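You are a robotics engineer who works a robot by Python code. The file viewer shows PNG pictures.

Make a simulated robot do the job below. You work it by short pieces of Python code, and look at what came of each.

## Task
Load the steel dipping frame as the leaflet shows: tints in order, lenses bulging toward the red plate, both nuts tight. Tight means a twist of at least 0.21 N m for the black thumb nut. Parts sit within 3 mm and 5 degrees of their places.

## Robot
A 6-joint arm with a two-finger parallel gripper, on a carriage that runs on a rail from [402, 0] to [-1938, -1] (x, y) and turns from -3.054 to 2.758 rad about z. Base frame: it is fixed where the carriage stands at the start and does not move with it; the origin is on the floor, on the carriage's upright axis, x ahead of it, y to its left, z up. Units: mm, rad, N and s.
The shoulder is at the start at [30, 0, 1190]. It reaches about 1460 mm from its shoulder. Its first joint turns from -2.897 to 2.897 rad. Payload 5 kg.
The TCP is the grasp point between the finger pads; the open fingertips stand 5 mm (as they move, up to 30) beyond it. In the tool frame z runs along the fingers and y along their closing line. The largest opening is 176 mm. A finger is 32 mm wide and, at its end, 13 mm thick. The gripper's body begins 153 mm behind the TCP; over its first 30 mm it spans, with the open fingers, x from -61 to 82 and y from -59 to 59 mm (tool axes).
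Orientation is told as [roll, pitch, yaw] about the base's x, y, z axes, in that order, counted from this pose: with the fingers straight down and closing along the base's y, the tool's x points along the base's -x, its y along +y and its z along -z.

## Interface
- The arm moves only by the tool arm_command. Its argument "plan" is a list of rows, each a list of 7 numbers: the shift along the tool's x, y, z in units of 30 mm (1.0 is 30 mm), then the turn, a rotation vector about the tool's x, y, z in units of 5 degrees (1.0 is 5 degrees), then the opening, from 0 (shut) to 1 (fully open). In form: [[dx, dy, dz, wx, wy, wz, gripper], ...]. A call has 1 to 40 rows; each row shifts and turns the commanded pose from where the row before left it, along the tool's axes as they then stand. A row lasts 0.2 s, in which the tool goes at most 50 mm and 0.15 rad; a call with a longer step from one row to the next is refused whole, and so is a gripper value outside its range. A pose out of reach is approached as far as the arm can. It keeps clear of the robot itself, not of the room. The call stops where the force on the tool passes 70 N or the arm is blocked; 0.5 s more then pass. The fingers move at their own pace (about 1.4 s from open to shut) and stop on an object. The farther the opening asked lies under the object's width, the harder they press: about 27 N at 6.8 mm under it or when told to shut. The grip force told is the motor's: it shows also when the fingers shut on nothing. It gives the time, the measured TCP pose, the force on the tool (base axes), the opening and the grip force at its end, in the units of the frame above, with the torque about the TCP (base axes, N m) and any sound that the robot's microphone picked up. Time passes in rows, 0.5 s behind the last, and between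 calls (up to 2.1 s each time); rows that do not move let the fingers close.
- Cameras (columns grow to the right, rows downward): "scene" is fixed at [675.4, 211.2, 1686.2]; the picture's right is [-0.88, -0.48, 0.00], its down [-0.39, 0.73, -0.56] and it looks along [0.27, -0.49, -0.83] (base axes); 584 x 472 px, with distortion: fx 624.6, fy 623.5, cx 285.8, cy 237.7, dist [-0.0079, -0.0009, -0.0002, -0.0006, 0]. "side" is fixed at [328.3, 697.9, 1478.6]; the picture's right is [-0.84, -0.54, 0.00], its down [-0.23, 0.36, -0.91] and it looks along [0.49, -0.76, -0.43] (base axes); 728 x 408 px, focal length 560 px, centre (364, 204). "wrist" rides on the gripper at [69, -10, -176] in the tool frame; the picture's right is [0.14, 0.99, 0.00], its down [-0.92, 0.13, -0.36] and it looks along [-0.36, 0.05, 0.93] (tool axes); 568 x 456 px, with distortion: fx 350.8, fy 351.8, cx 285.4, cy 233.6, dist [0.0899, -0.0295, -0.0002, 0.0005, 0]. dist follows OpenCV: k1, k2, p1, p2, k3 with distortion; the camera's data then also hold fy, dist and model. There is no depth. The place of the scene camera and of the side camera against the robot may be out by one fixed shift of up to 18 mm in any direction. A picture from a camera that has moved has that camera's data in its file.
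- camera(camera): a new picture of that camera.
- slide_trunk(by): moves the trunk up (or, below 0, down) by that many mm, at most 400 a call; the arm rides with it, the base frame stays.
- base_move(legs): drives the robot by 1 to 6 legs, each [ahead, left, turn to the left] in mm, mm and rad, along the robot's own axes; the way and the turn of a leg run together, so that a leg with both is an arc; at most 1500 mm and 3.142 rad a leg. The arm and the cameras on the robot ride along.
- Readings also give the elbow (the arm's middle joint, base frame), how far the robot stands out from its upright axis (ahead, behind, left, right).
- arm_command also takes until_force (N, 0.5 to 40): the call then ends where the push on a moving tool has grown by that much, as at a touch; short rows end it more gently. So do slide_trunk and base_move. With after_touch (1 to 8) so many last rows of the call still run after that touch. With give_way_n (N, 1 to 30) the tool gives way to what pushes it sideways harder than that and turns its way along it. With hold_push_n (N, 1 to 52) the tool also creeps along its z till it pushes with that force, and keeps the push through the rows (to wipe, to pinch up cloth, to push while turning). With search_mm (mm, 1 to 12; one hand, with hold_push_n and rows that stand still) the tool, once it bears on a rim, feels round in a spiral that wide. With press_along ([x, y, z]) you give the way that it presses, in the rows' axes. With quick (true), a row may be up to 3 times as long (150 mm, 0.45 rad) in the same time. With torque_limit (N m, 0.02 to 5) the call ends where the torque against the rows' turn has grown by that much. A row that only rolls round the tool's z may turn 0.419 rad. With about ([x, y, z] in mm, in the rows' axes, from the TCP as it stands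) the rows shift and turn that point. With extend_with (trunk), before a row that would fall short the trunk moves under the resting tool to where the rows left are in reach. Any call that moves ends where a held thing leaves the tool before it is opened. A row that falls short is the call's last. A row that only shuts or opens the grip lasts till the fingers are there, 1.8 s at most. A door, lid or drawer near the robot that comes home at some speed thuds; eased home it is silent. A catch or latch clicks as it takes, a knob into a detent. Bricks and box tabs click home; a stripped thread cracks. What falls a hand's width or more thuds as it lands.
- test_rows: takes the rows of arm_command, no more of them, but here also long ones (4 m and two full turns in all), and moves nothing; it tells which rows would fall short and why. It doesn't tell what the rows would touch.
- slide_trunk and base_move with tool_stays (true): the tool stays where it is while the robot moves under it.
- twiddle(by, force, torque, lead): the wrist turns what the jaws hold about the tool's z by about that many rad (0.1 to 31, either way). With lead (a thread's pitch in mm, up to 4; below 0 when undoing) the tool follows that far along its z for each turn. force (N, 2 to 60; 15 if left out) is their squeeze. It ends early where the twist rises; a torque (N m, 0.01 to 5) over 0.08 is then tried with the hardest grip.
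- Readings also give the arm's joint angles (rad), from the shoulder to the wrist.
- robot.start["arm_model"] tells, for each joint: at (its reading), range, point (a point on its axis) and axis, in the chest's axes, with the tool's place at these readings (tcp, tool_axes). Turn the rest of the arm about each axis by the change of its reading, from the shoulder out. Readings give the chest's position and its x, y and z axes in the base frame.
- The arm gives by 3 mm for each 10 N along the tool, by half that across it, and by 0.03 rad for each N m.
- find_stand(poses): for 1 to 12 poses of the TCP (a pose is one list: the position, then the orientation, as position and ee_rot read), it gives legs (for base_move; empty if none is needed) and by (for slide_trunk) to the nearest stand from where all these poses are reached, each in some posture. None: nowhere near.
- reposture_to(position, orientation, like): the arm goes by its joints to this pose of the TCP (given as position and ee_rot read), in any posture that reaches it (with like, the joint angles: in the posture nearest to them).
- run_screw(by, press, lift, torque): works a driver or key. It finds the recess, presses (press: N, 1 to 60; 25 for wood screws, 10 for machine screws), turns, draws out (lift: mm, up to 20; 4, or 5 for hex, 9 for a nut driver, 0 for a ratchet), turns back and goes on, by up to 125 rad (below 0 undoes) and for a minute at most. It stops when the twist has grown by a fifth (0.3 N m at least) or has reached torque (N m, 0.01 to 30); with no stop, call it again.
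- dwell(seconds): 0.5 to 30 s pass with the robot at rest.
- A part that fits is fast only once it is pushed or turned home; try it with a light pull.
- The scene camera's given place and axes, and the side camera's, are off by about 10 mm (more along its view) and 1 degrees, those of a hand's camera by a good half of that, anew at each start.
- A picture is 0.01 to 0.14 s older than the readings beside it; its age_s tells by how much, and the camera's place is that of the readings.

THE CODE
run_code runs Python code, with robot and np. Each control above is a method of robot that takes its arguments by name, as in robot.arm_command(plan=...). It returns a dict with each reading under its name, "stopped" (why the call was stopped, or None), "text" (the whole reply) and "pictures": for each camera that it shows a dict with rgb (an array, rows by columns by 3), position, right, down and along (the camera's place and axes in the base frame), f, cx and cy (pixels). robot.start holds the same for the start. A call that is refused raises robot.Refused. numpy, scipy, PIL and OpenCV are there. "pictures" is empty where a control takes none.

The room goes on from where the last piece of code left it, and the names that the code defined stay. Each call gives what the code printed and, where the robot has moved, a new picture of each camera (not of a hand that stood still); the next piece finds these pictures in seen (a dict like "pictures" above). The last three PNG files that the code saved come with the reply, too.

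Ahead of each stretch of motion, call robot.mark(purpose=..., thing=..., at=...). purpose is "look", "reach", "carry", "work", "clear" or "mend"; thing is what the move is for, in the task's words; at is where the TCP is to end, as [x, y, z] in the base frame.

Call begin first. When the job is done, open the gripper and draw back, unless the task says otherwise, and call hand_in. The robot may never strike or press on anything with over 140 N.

Request:
begin()

```text
The code runs in /workdir/runs/start0.
time: 0.0
position: [559.5, -664.4, 1071.2]
ee_rot: [0.001, -0.001, 0.001]
contact_force: [0.3, -0.3, -0.3]
moment: [-0.01, -0.01, -0.01]
opening: 175.9
grip_force: 0.0
joint angles: [0.899, 0.698, 0.0, 1.538, 0.0, 0.906, -0.899]
elbow: [313.1, -354.2, 1659.2]
trunk travel left (down, up): [-157.0, 193.0]
robot x, y, heading: [-2.3, -2.6, -0.001]
stands out: [632.0, 2168.0, 355.0, 785.0]
chest position: [-0.0, -0.7, 1190.3]
chest axes: [[1.0, 0.0, 0.0], [0.0, 1.0, 0.0], [0.0, 0.0, 1.0]]
at 0 s; pictures: scene, wrist, side
```

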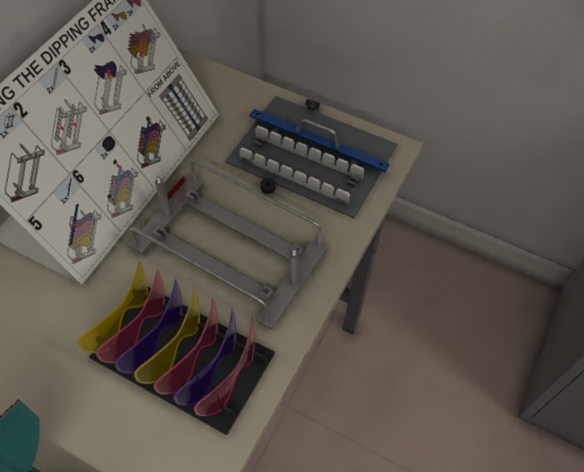

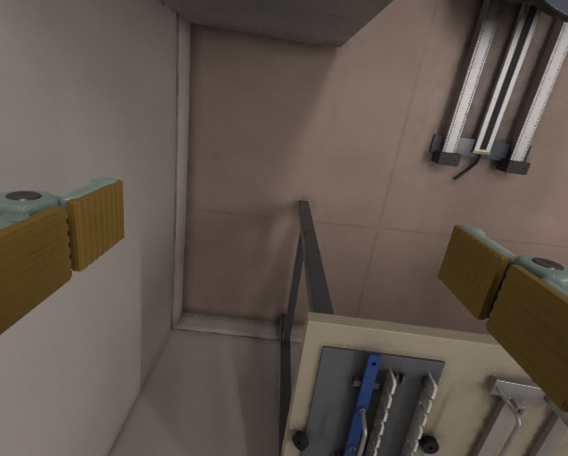

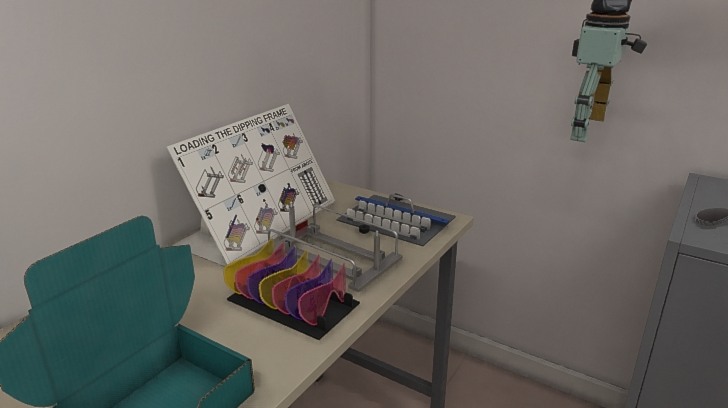

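```python
from PIL import Image
import cv2, os
print(robot.start.keys())
print(robot.start['arm_model'])
for k,v in robot.start['pictures'].items():
    print(k,{a:b for a,b in v.items() if a!='rgb'})
def crop(pic,box,s,name):
    im=Image.fromarray(pic['rgb'] if isinstance(pic,dict) else pic).crop(box)
    im=im.resize((int(im.width*s),int(im.height*s)),Image.LANCZOS); im.save(name); return im
P=robot.start['pictures']
crop(P['scene'],(0,0,240,290),4.5,'a.png')
crop(P['scene'],(110,80,410,340),4,'b.png')
crop(P['side'],(150,90,480,350),4,'c.png')
print(os.getcwd())
```

```text
dict_keys(['stopped', 'text', 'time', 'position', 'ee_rot', 'contact_force', 'moment', 'opening', 'grip_force', 'joint angles', 'elbow', 'trunk travel left (down, up)', 'robot x, y, heading', 'stands out', 'chest position', 'chest axes', 'pictures', 'arm_model'])
{'at': [0.89902, 0.69796, 0.0, 1.53833, 0.0, 0.9053, -0.89902], 'range': [[-2.86234, 2.86234], [-1.46608, 2.05949], [0.0, 0.0], [0.03491, 2.56563], [-2.86234, 2.86234], [-2.00713, 2.00713], [-3.00197, 3.00197]], 'point': [[30.0, 0.0, -178.0], [30.0, 0.0, 0.0], [107.9, -98.0, 149.3], [311.3, -353.8, 468.8], [402.3, -468.2, 411.2], [558.9, -665.1, 213.7], [558.9, -665.1, 143.7]], 'axis': [[0.0, 0.0, -1.0], [0.7827, 0.6224, 0.0], [0.0, 0.0, 0.0], [0.7827, 0.6224, 0.0], [0.4896, -0.6157, -0.6174], [0.7827, 0.6224, -0.0001], [0.0, -0.0001, -1.0]], 'slides': [False, False, False, False, False, False, False], 'tcp': [558.9, -665.2, -119.3], 'tool_axes': [[-1.0, -0.0001, 0.0], [-0.0001, 1.0, -0.0001], [0.0, -0.0001, -1.0]]}
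scene {'position': array([ 675.4,  211.2, 1686.2]), 'right': array([-0.8799, -0.4752,  0.    ]), 'down': array([-0.3929,  0.7275, -0.5624]), 'along': array([ 0.2673, -0.4949, -0.8268]), 'f': 624.6, 'cx': 285.8, 'cy': 237.7, 'fy': 623.5, 'dist': array([-0.0079, -0.0009, -0.0002, -0.0006,  0.    ]), 'model': 'radial', 'age_s': 0.029}
wrist {'position': array([ 490.4, -675.5, 1247.1]), 'right': array([-1.384e-01,  9.904e-01, -3.000e-04]), 'down': array([0.9231, 0.1291, 0.3624]), 'along': array([ 0.3589,  0.0499, -0.932 ]), 'f': 350.8, 'cx': 285.4, 'cy': 233.6, 'fy': 351.8, 'dist': array([ 0.0899, -0.0295, -0.0002,  0.0005,  0.    ]), 'model': 'radial', 'age_s': 0.014}
side {'position': array([ 328.3,  697.9, 1478.6]), 'right': array([-0.8394, -0.5435,  0.    ]), 'down': array([-0.2312,  0.3571, -0.905 ]), 'along': array([ 0.4919, -0.7597, -0.4254]), 'f': 560.5, 'cx': 364.0, 'cy': 204.0, 'age_s': 0.021}
/workdir/runs/start0
at 0 s; pictures: a.png, b.png, c.png
```

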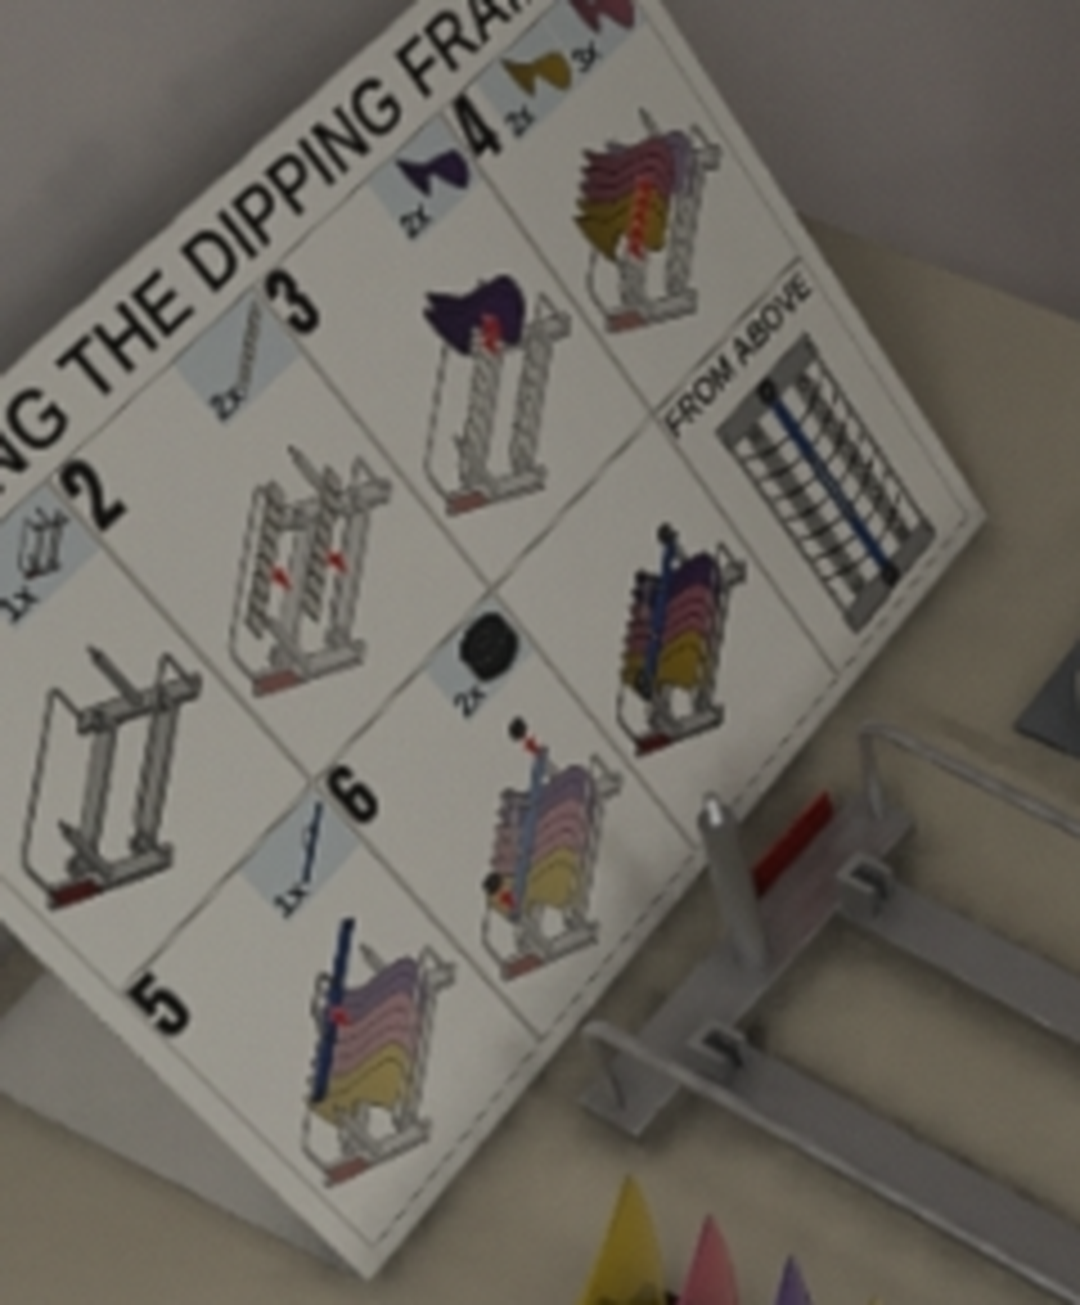

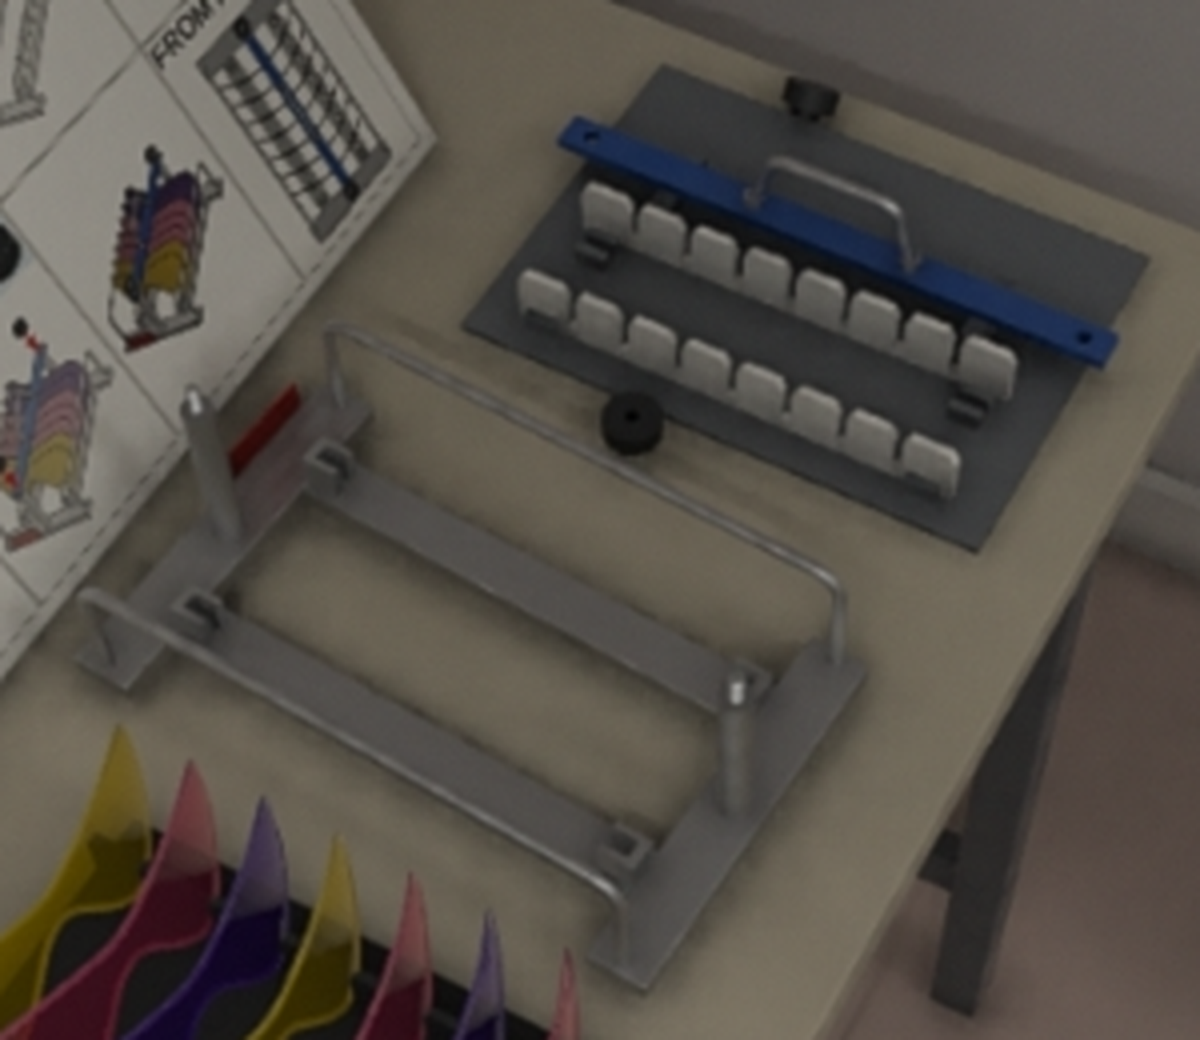

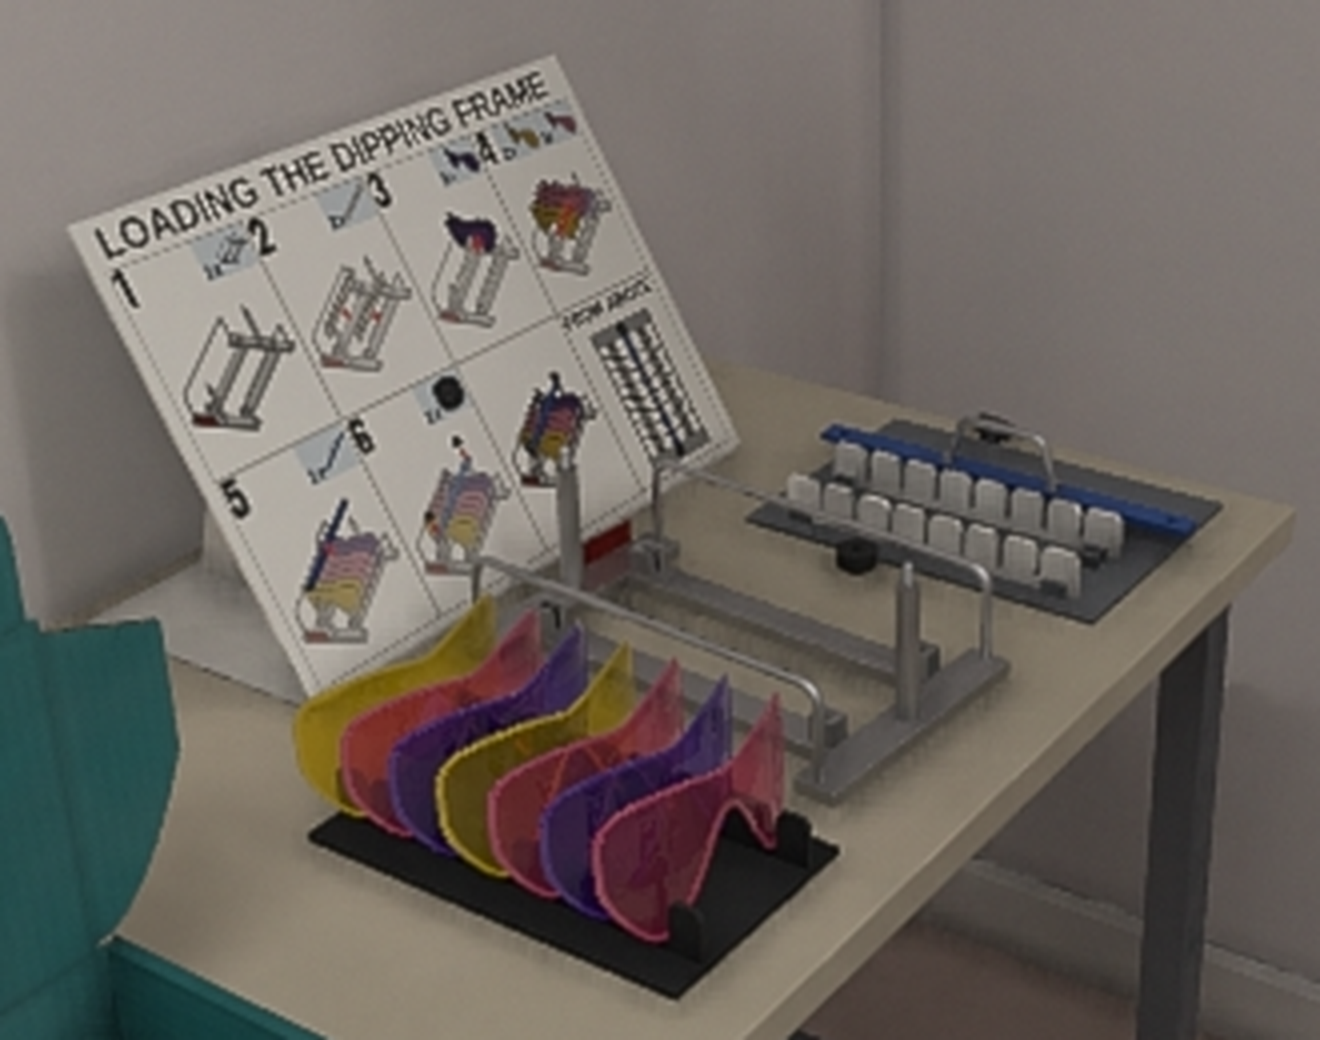

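```python
def avgpic(cam,n=8):
    acc=None
    for i in range(n):
        r=robot.camera(camera=cam); p=r['pictures'][cam]
        acc=p['rgb'].astype(float) if acc is None else acc+p['rgb']
    q=dict(p); q['rgb']=np.clip(acc/n+.5,0,255).astype(np.uint8); q['frgb']=acc/n
    return q,r
def Kd(p):
    K=np.array([[p['f'],0,p['cx']],[0,p.get('fy',p['f']),p['cy']],[0,0,1.]])
    return K,np.array(p.get('dist',np.zeros(5)),float)
def Rc(p):
    R=np.array([p['right'],p['down'],p['along']],float)
    u,s,vt=np.linalg.svd(R); return u@vt
def ray(p,uv):
    K,d=Kd(p); x=cv2.undistortPoints(np.array([[uv]],float),K,d)[0,0]
    v=Rc(p).T@np.array([x[0],x[1],1]); return np.array(p['position'],float),v/np.linalg.norm(v)
def proj(p,X):
    K,d=Kd(p); X=np.atleast_2d(np.array(X,float)); Xc=(X-p['position'])@Rc(p).T
    return cv2.projectPoints(Xc,np.zeros(3),np.zeros(3),K,d)[0][:,0]
def onz(p,uv,z):
    o,v=ray(p,uv); return o+v*(z-o[2])/v[2]
def tri(*obs):
    A=np.zeros((3,3));b=np.zeros(3);rs=[ray(p,uv) for p,uv in obs]
    for o,v in rs:
        M=np.eye(3)-np.outer(v,v);A+=M;b+=M@o
    X=np.linalg.solve(A,b)
    return X,[round(float(np.linalg.norm(np.cross(X-o,v))),2) for o,v in rs]
np.set_printoptions(precision=3,suppress=True,linewidth=160)
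S0,r=avgpic('scene'); print(r['text'])
D0,r=avgpic('side'); W0,r=avgpic('wrist'); print(r['text'])
sb=lambda x,y:(110+(x+.5)/4-.5,80+(y+.5)/4-.5)
dc=lambda x,y:(150+(x+.5)/4-.5,90+(y+.5)/4-.5)
pts={'postN':((737,680),(908,563)),'postF':((194,392),(567,457)),'nut1':((632,415),(855,550)),'matNL':((978,550),(1091,622)),'matFL':((463,326),(748,519)),'matNR':((1150,259),(1224,505)),'frNL':((645,980),(833,795)),'frNR':((866,668),(1010,662)),'holeN':((1084,338),(1172,520)),'holeF':((591,136),(838,433)),'tip1':((120,724),(491,594)),'tip7':((568,950),(777,692))}
for k,(a,b) in pts.items(): print(k,*tri((S0,sb(*a)),(D0,dc(*b))))
print(tri((S0,(423,145)),(D0,(474,217)),(W0,(309,312))))
crop(W0,(270,300,568,456),4,'a.png')
crop(S0,(60,240,300,450),5,'b.png')
# rectify leaflet
src=np.float32([dc(68,226),dc(553,54),dc(742,440),dc(315,705)])
H=cv2.getPerspectiveTransform(src,np.float32([[0,0],[1400,0],[1400,1000],[0,1000]]))
Image.fromarray(cv2.warpPerspective(D0['rgb'],H,(1400,1000),flags=cv2.INTER_CUBIC)).save('c.png')
```

```text
taken
taken
postN [ 911.156 -252.958  888.947] [0.83, 0.83]
postF [1183.738 -281.351  874.173] [1.6, 1.6]
nut1 [1055.197 -421.304  782.735] [0.19, 0.19]
matNL [ 882.764 -432.484  774.933] [0.06, 0.06]
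matFL [1159.054 -440.957  769.252] [1.41, 1.41]
matNR [ 883.039 -635.134  773.727] [0.3, 0.3]
frNL [ 908.333 -171.466  780.667] [0.8, 0.8]
frNR [ 895.692 -346.854  783.315] [1.53, 1.53]
holeN [ 885.958 -553.914  795.441] [0.38, 0.38]
holeF [1161.007 -564.413  787.979] [1.56, 1.56]
tip1 [1121.629 -137.528  859.778] [1.29, 1.29]
tip7 [ 918.11  -133.818  862.92 ] [0.54, 0.54]
(array([ 812.094, -606.647,  801.548]), [25.58, 5.12, 28.1])
at 0 s; pictures: a.png, b.png, c.png
```

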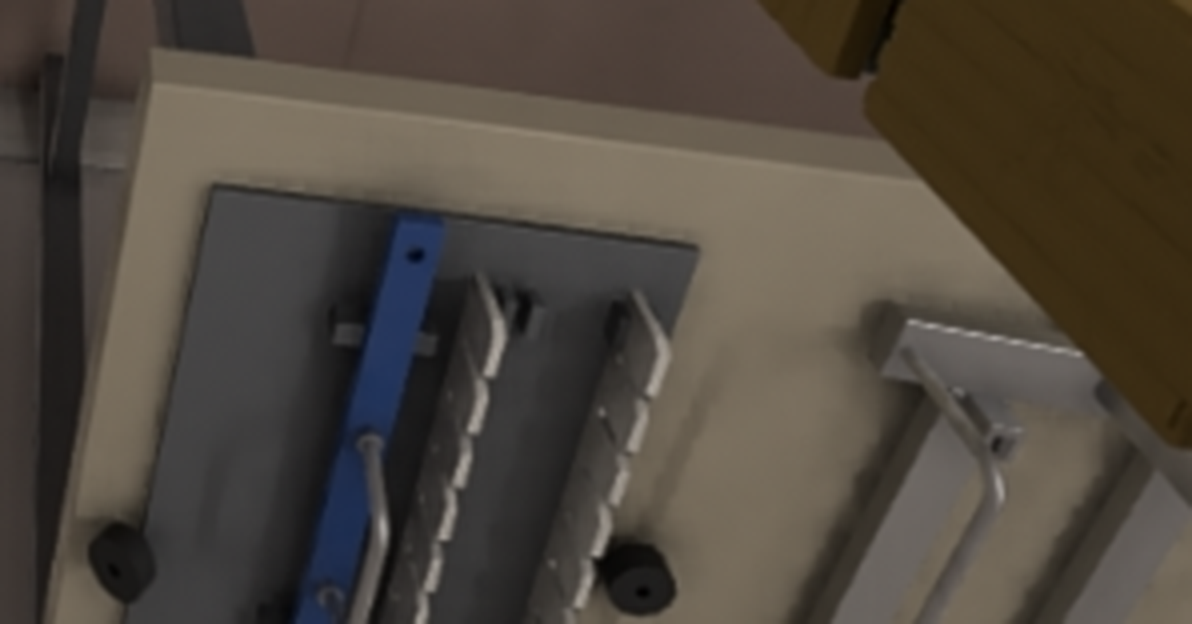

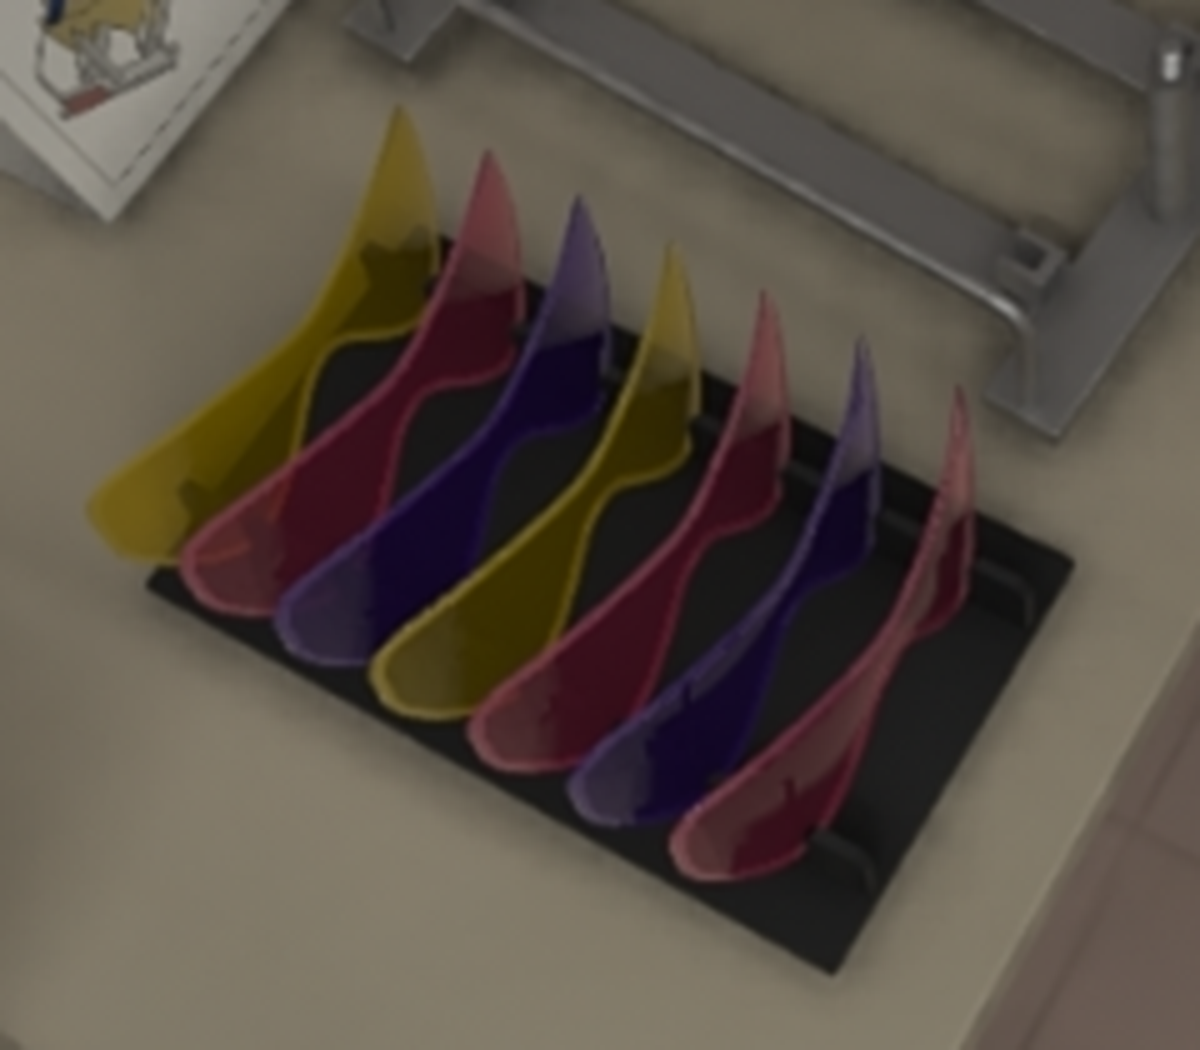

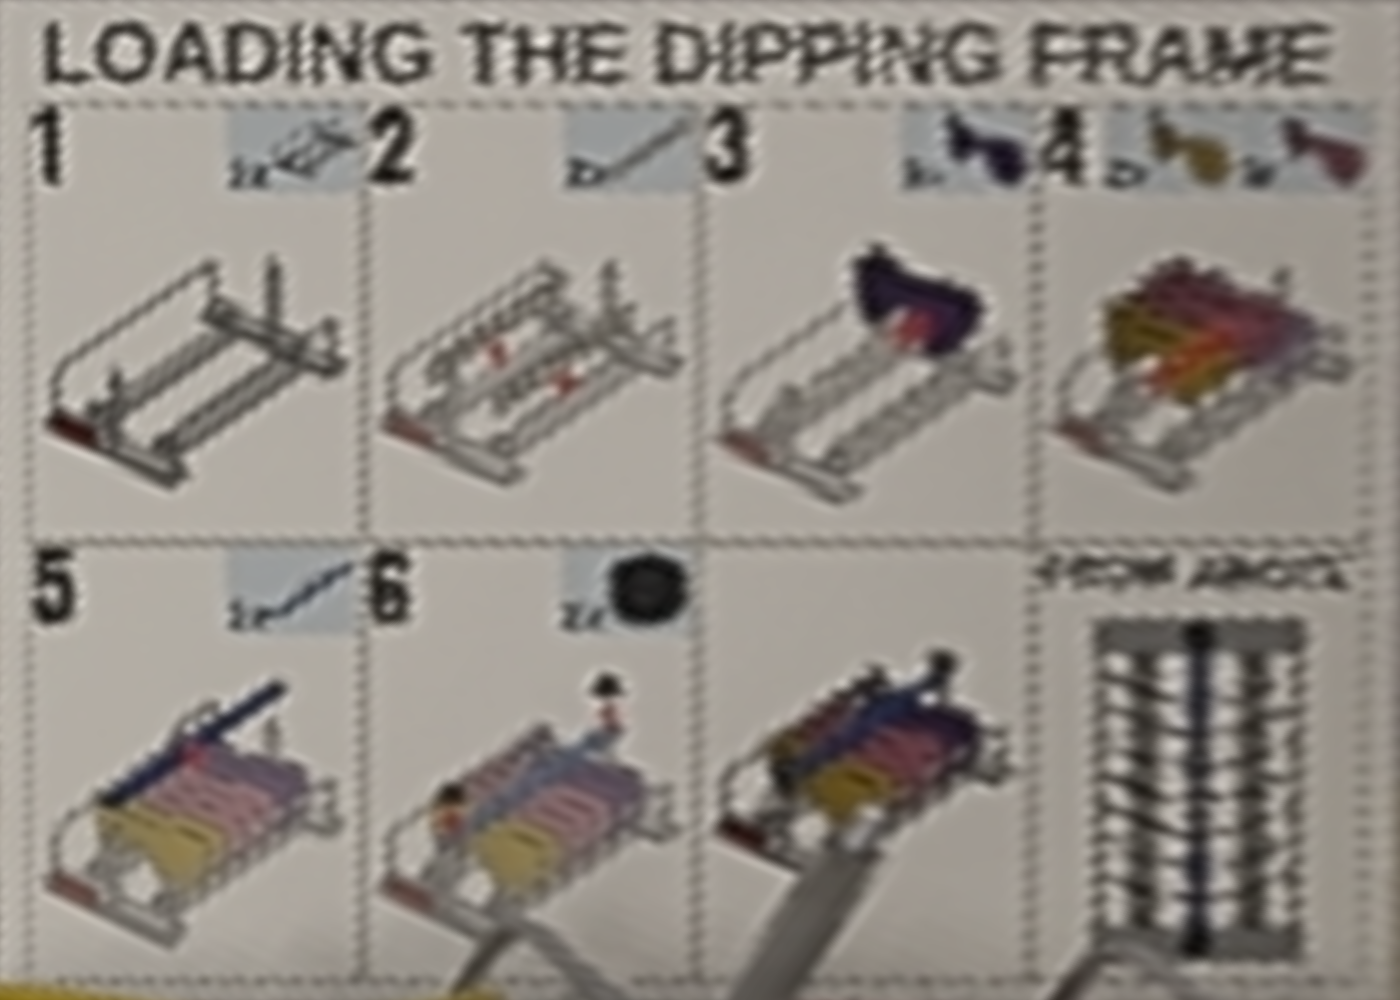

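```python
sa=lambda x,y:((x+.5)/4.5-.5,(y+.5)/4.5-.5)
src=np.float32([sa(372,1280),sa(987,517),sa(442,110),sa(128,995)])
H=cv2.getPerspectiveTransform(src,np.float32([[0,1000],[1400,1000],[1035,103],[30,541]]))
im=cv2.warpPerspective(S0['frgb'].astype(np.float32),H,(1400,1000),flags=cv2.INTER_CUBIC)
Image.fromarray(np.clip(im*1.6,0,255).astype(np.uint8)).save('a.png')
wa=lambda x,y:(270+(x+.5)/4-.5,300+(y+.5)/4-.5)
for k,w in {'matNL':(699,246),'matNR':(213,185),'holeN':(416,255),'nut1':(642,592),'frNR':(908,322)}.items():
    a,b=pts[k]
    X,_=tri((S0,sb(*a)),(D0,dc(*b)))
    print(k,X,tri((S0,sb(*a)),(D0,dc(*b)),(W0,wa(*w))),onz(W0,wa(*w),X[2]))
for k,(a,b) in {'leafBL':(sa(372,1280),dc(315,705)),'leafBR':(sa(987,517),dc(742,440)),'leaf34':(sa(442,110),dc(479,137))}.items(): print(k,tri((S0,a),(D0,b)))
def cropg(pic,box,s,name,g=1.0,gam=1.0):
    a=pic.get('frgb',pic['rgb']).astype(np.float32)[box[1]:box[3],box[0]:box[2]]
    a=cv2.resize(a,None,fx=s,fy=s,interpolation=cv2.INTER_CUBIC)
    a=255*np.clip(a*g/255,0,1)**gam
    a=a.astype(np.uint8)
    if name: Image.fromarray(a).save(name)
    return a
cropg(S0,(220,90,400,225),7,'b.png',1.5,.8)
cropg(D0,(215,185,465,345),5.5,'c.png',1.3,.8);
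```

```text
matNL [ 882.764 -432.484  774.933] (array([ 856.33 , -387.799,  808.497]), [23.64, 5.68, 22.48]) [ 856.796 -362.656  774.933]
matNR [ 883.039 -635.134  773.727] (array([ 856.477, -577.409,  809.03 ]), [24.02, 4.31, 22.01]) [ 858.724 -562.333  773.727]
holeN [ 885.958 -553.914  795.441] (array([ 859.808, -501.74 ,  829.035]), [23.41, 4.59, 21.38]) [ 862.613 -482.708  795.441]
nut1 [1055.197 -421.304  782.735] (array([1018.577, -370.328,  821.117]), [24.74, 5.75, 21.13]) [1035.692 -340.607  782.735]
frNR [ 895.692 -346.854  783.315] (array([ 869.66 , -307.258,  816.217]), [22.95, 5.03, 20.86]) [ 873.095 -276.961  783.315]
leafBL (array([1224.206,  -88.72 ,  776.425]), [0.98, 0.98])
leafBR (array([1234.204, -539.045,  773.647]), [1.32, 1.32])
leaf34 (array([1377.166, -427.06 , 1015.245]), [4.34, 4.34])
at 0 s; pictures: a.png, b.png, c.png
```

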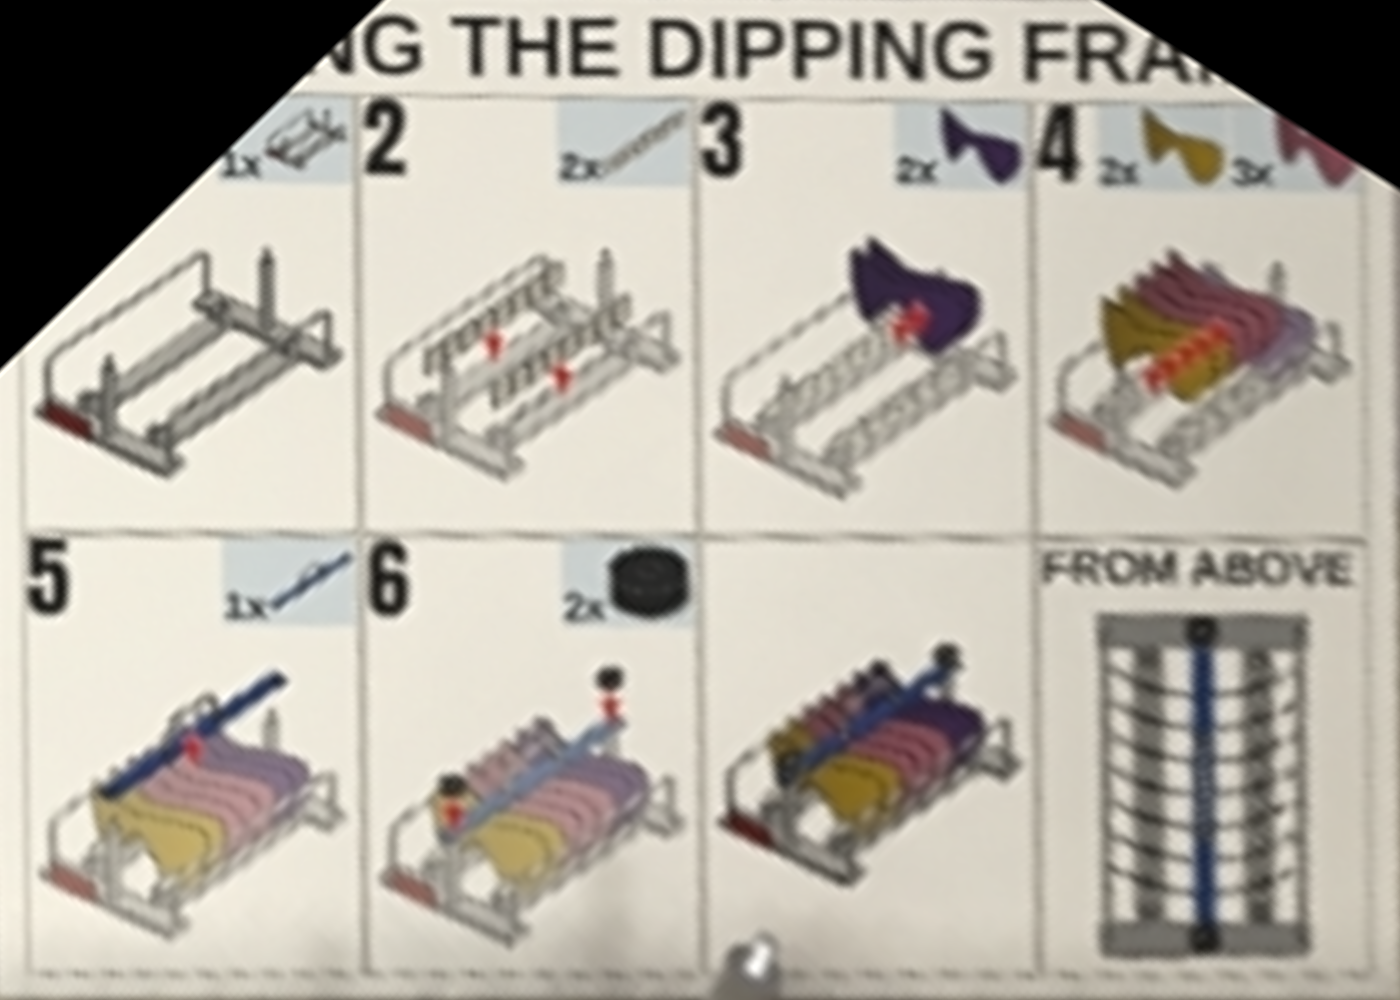

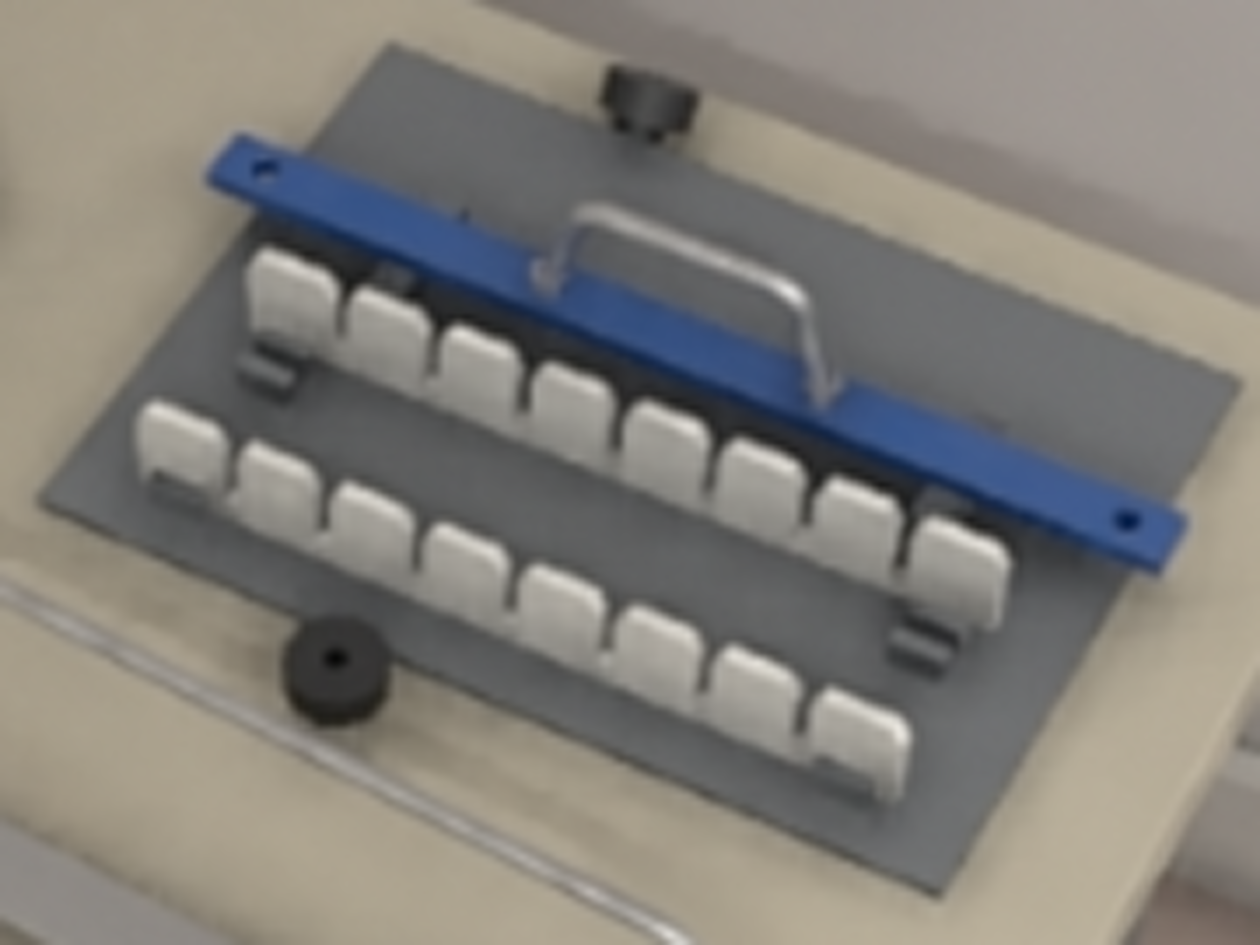

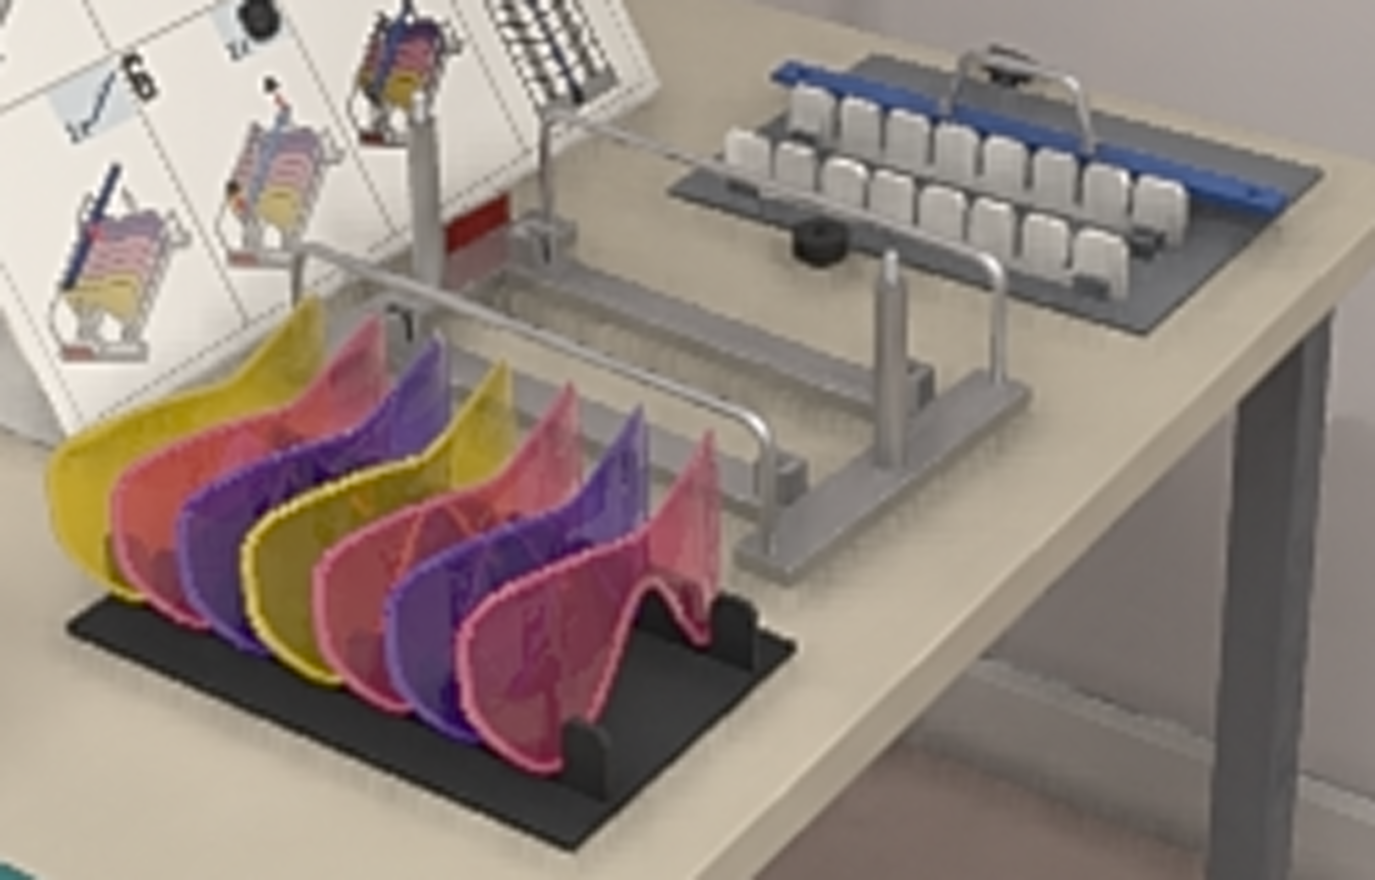

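```python
from scipy.spatial.transform import Rotation as Rot, Slerp
from scipy.optimize import least_squares
R0=np.diag([-1.,1,-1])
def Rt(e): return Rot.from_euler('xyz',e).as_matrix()@R0
def eul(R): return Rot.from_matrix(R@R0.T).as_euler('xyz')
st=robot.start
Rs=Rt(st['ee_rot']);ps=np.array(st['position'])
tc0=Rs.T@(W0['position']-ps); Rc0=Rc(W0)@Rs
print(tc0,Rc0)
W0['tp']=ps;W0['tR']=Rs
print(proj(D0,[ps+[0,88,-5],ps+[0,-88,-5],W0['position']]))
print(proj(W0,[ps+[a,b,-5] for a in(-16,16) for b in (-88,88)]))
cropg(D0,(550,0,670,150),8,'a.png',1.3,.8)
cropg(W0,(0,0,568,456),2.4,'b.png',1.3,.8);
print(onz(W0,(190,200),0),onz(W0,(230,318),0))
```

```text
[  68.935  -10.855 -175.98 ] [[ 0.137  0.991  0.001]
 [-0.924  0.129 -0.361]
 [-0.358  0.049  0.932]]
[[586.255 143.696]
 [603.438 124.167]
 [644.071  57.908]]
[[123.234 181.997]
 [454.056 226.612]
 [124.97  239.209]
 [436.471 278.791]]
[ 888.887 -972.164    0.   ] [1376.112 -785.704    0.   ]
at 0 s; pictures: a.png, b.png
```

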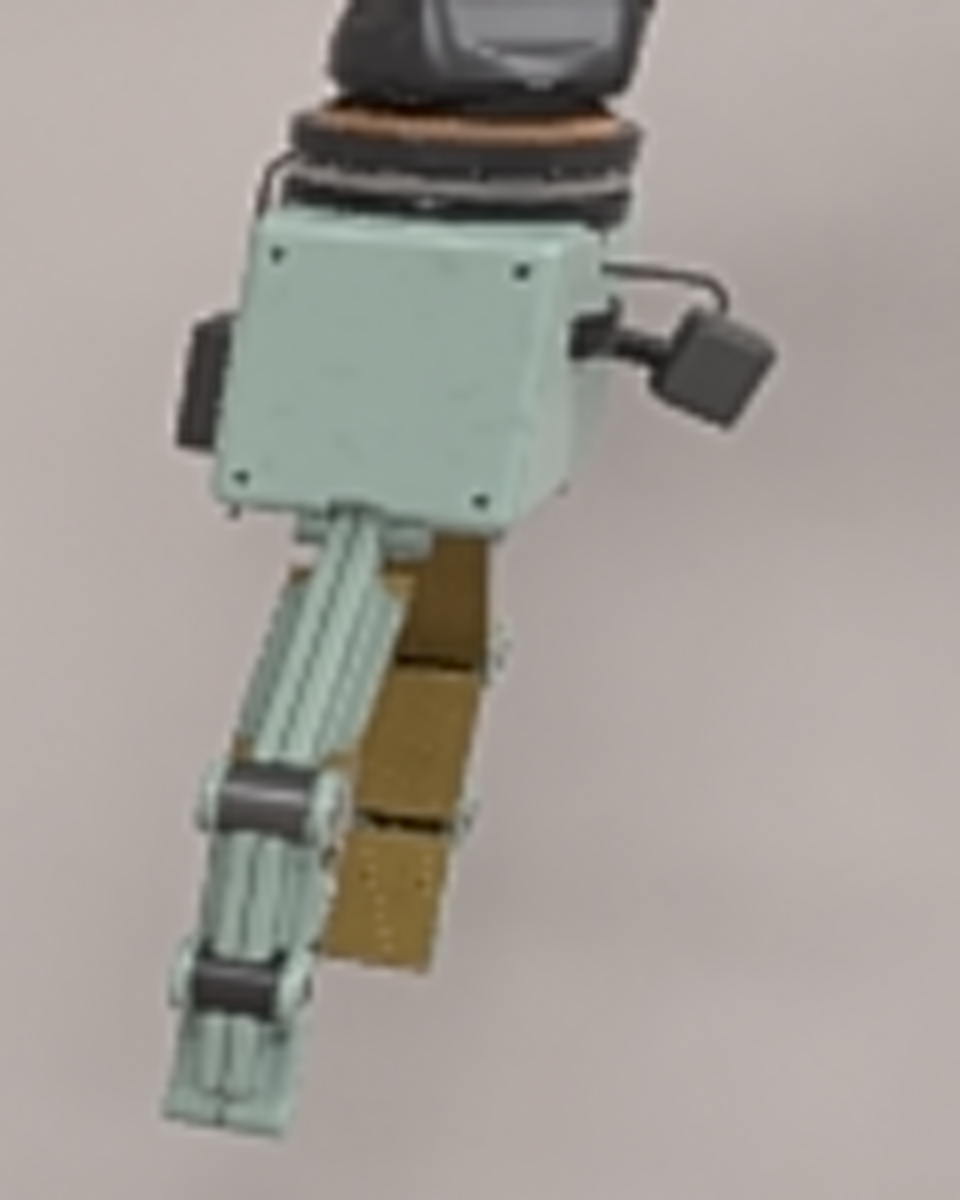

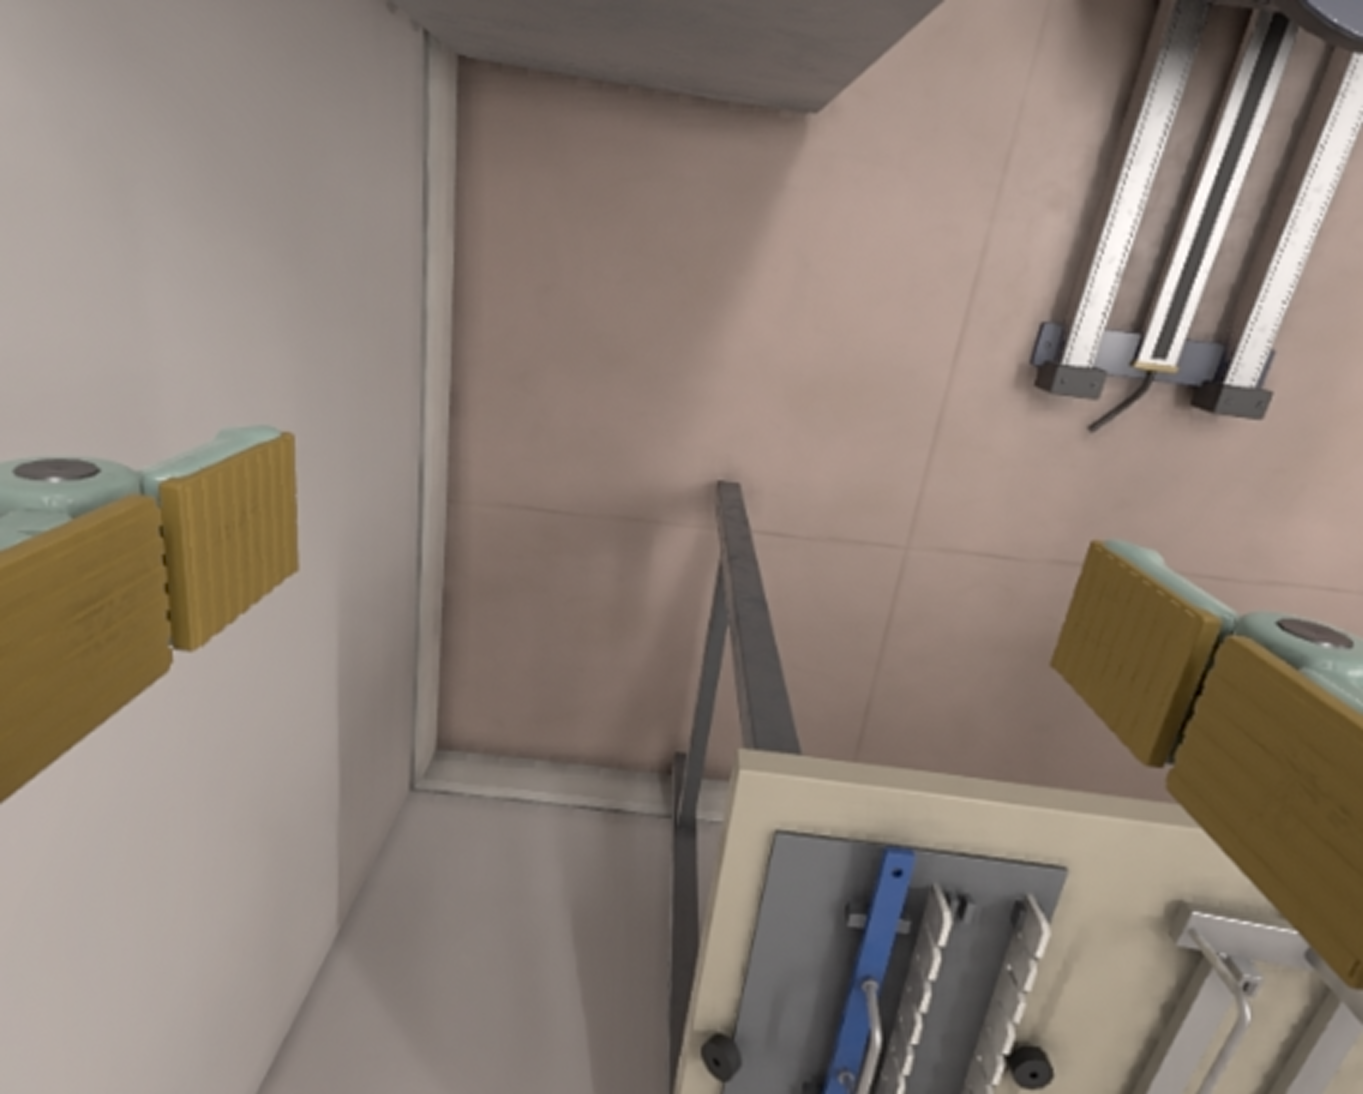

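```python
import time
LOG=[]
cur={'p':ps.copy(),'R':Rs.copy(),'g':176.0}
cmd={'p':np.array([558.9,-665.2,1070.9]),'R':Rt([0,0,0])}
def upd(r,show=True):
    cur['p']=np.array(r['position'],float);cur['R']=Rt(r['ee_rot']);cur['r']=r;LOG.append({k:v for k,v in r.items() if k!='pictures'})
    if show:
        print('t',r['time'],'p',r['position'],'e',r['ee_rot'],'F',r['contact_force'],'M',r['moment'],'op',r['opening'],'gf',r['grip_force'],'stop',r['stopped'])
        known=('time','position','ee_rot','contact_force','moment','opening','grip_force','joint angles','elbow','trunk travel','robot x','stands out','chest')
        for l in r['text'].split('\n'):
            if not l.startswith(known): print('  |',l)
    return r
def rows_from(poses,p0,Ra):
    rows=[];p=p0;R=Ra
    for q,Q,g in poses:
        rows.append([*(R.T@(q-p)/30),*(Rot.from_matrix(R.T@Q).as_rotvec()/np.radians(5)),float(np.clip(g/176,0,1))]);p=q;R=Q
    return [[float(x) for x in r] for r in rows]
def path(wps,p0,e0,g0,v=45,w=0.14,blend=30,acc=18):
    # wps: list of (pos, euler(unwrapped), opening); rounded corners, eased speed
    Pn=np.array([[*p0,*e0,g0]]+[[*p,*e,g] for p,e,g in wps],float)
    def L(a,b): return max(np.linalg.norm(b[:3]-a[:3]),np.linalg.norm(b[3:6]-a[3:6])*v/w,1e-6)
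    dense=[Pn[0]]
    for i in range(1,len(Pn)-1):
        la,lb=L(Pn[i-1],Pn[i]),L(Pn[i],Pn[i+1])
        bl=blend[i-1] if hasattr(blend,'__len__') else blend
        A=Pn[i]+(Pn[i-1]-Pn[i])*min(bl/la,.5);B=Pn[i]+(Pn[i+1]-Pn[i])*min(bl/lb,.5)
        for t in np.linspace(0,1,15): dense.append((1-t)**2*A+2*t*(1-t)*Pn[i]+t*t*B)
    dense.append(Pn[-1]);dense=np.array(dense)
    s=np.r_[0,np.cumsum([L(a,b) for a,b in zip(dense[:-1],dense[1:])])]
    n=1
    while True:
        k=np.arange(n);sp=np.minimum(np.minimum((k+.5)*acc,(n-k-.5)*acc),v)
        if sp.sum()>=s[-1]:break
        n+=1
    ss=np.cumsum(sp)*s[-1]/sp.sum()
    out=np.array([np.interp(ss,s,dense[:,j]) for j in range(7)]).T
    return [(o[:3],Rt(o[3:6]),o[6]) for o in out]
cmd['e']=np.zeros(3)
def go(wps,v=45,w=0.14,blend=30,acc=18,hold=0,test=False,**kw):
    poses=path(wps,cmd['p'],cmd['e'],cur['g'],v,w,blend,acc); poses+= [poses[-1]]*hold
    rows=rows_from(poses,cmd['p'],Rt(cmd['e']))
    if test: 
        print(len(rows),robot.test_rows(plan=rows)['text']);return
    r=upd(robot.arm_command(plan=rows,**kw))
    cur['g']=wps[-1][2]
    if r['stopped'] is None:
        cmd['p']=np.array(wps[-1][0],float);cmd['e']=np.array(wps[-1][1],float)
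        print('  rows',len(rows),'err',cur['p']-cmd['p'],Rot.from_matrix(cur['R']@Rt(cmd['e']).T).as_rotvec(),'q',r['joint angles'])
    else: sync()
    return r
def sync():
    cmd['p']=cur['p'].copy(); e=eul(cur['R']); e[2]+=2*np.pi*np.round((cmd['e'][2]-e[2])/(2*np.pi)); cmd['e']=e
WS={'W0':W0}
def wpic(name,n=6):
    q,_=avgpic('wrist',n); q['tp']=cur['p'].copy();q['tR']=cur['R'].copy();q['op']=cur['r']['opening'];q['q']=cur['r']['joint angles'];q['chest']=cur['r']['chest position'];WS[name]=q;return q
robot.mark(purpose='reach',thing='first white comb',at=[990,-400,850])
go([([900,-400,1010],[0,0,0],176)],test=True)
go([([900,-400,1010],[0,0,0],176)])
W1=wpic('W1'); print(cur['r']['text']); print(cur['R'].T@(W1['position']-cur['p']),Rc(W1)@cur['R'])
cropg(W1,(0,0,568,456),2.5,'a.png',1.3,.8);
```

```text
13 every row is in reach
t 3.1 p [900.4, -400.4, 1011.0] e [-0.002, 0.004, 0.001] F [0.4, 0.8, -0.2] M [0.02, 0.03, -0.02] op 175.4 gf 0.0 stop None
  | joints allow a turn about the tool's z of: [3.316, -2.443]
  rows 13 err [ 0.4 -0.4  1. ] [-0.002  0.004  0.001] q [0.429, 0.901, 0.0, 1.234, -0.003, 1.009, -0.428]
time: 3.1
position: [900.4, -400.4, 1011.0]
ee_rot: [-0.002, 0.004, 0.001]
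contact_force: [0.4, 0.8, -0.2]
moment: [0.02, 0.03, -0.02]
opening: 175.4
grip_force: 0.0
joint angles: [0.429, 0.901, 0.0, 1.234, -0.003, 1.009, -0.428]
elbow: [517.8, -226.9, 1558.5]
joints allow a turn about the tool's z of: [3.316, -2.443]
trunk travel left (down, up): [-157.0, 193.0]
robot x, y, heading: [-2.3, -2.6, -0.001]
stands out: [969.0, 2168.0, 354.0, 520.0]
chest position: [-0.0, -0.7, 1190.3]
chest axes: [[1.0, -0.0001, 0.0], [0.0001, 1.0, 0.0001], [0.0, -0.0001, 1.0]]
[  69.013   -9.284 -175.907] [[ 0.138  0.99   0.001]
 [-0.923  0.128 -0.362]
 [-0.359  0.049  0.932]]
at 3 s; pictures: scene, wrist, side, a.png
```

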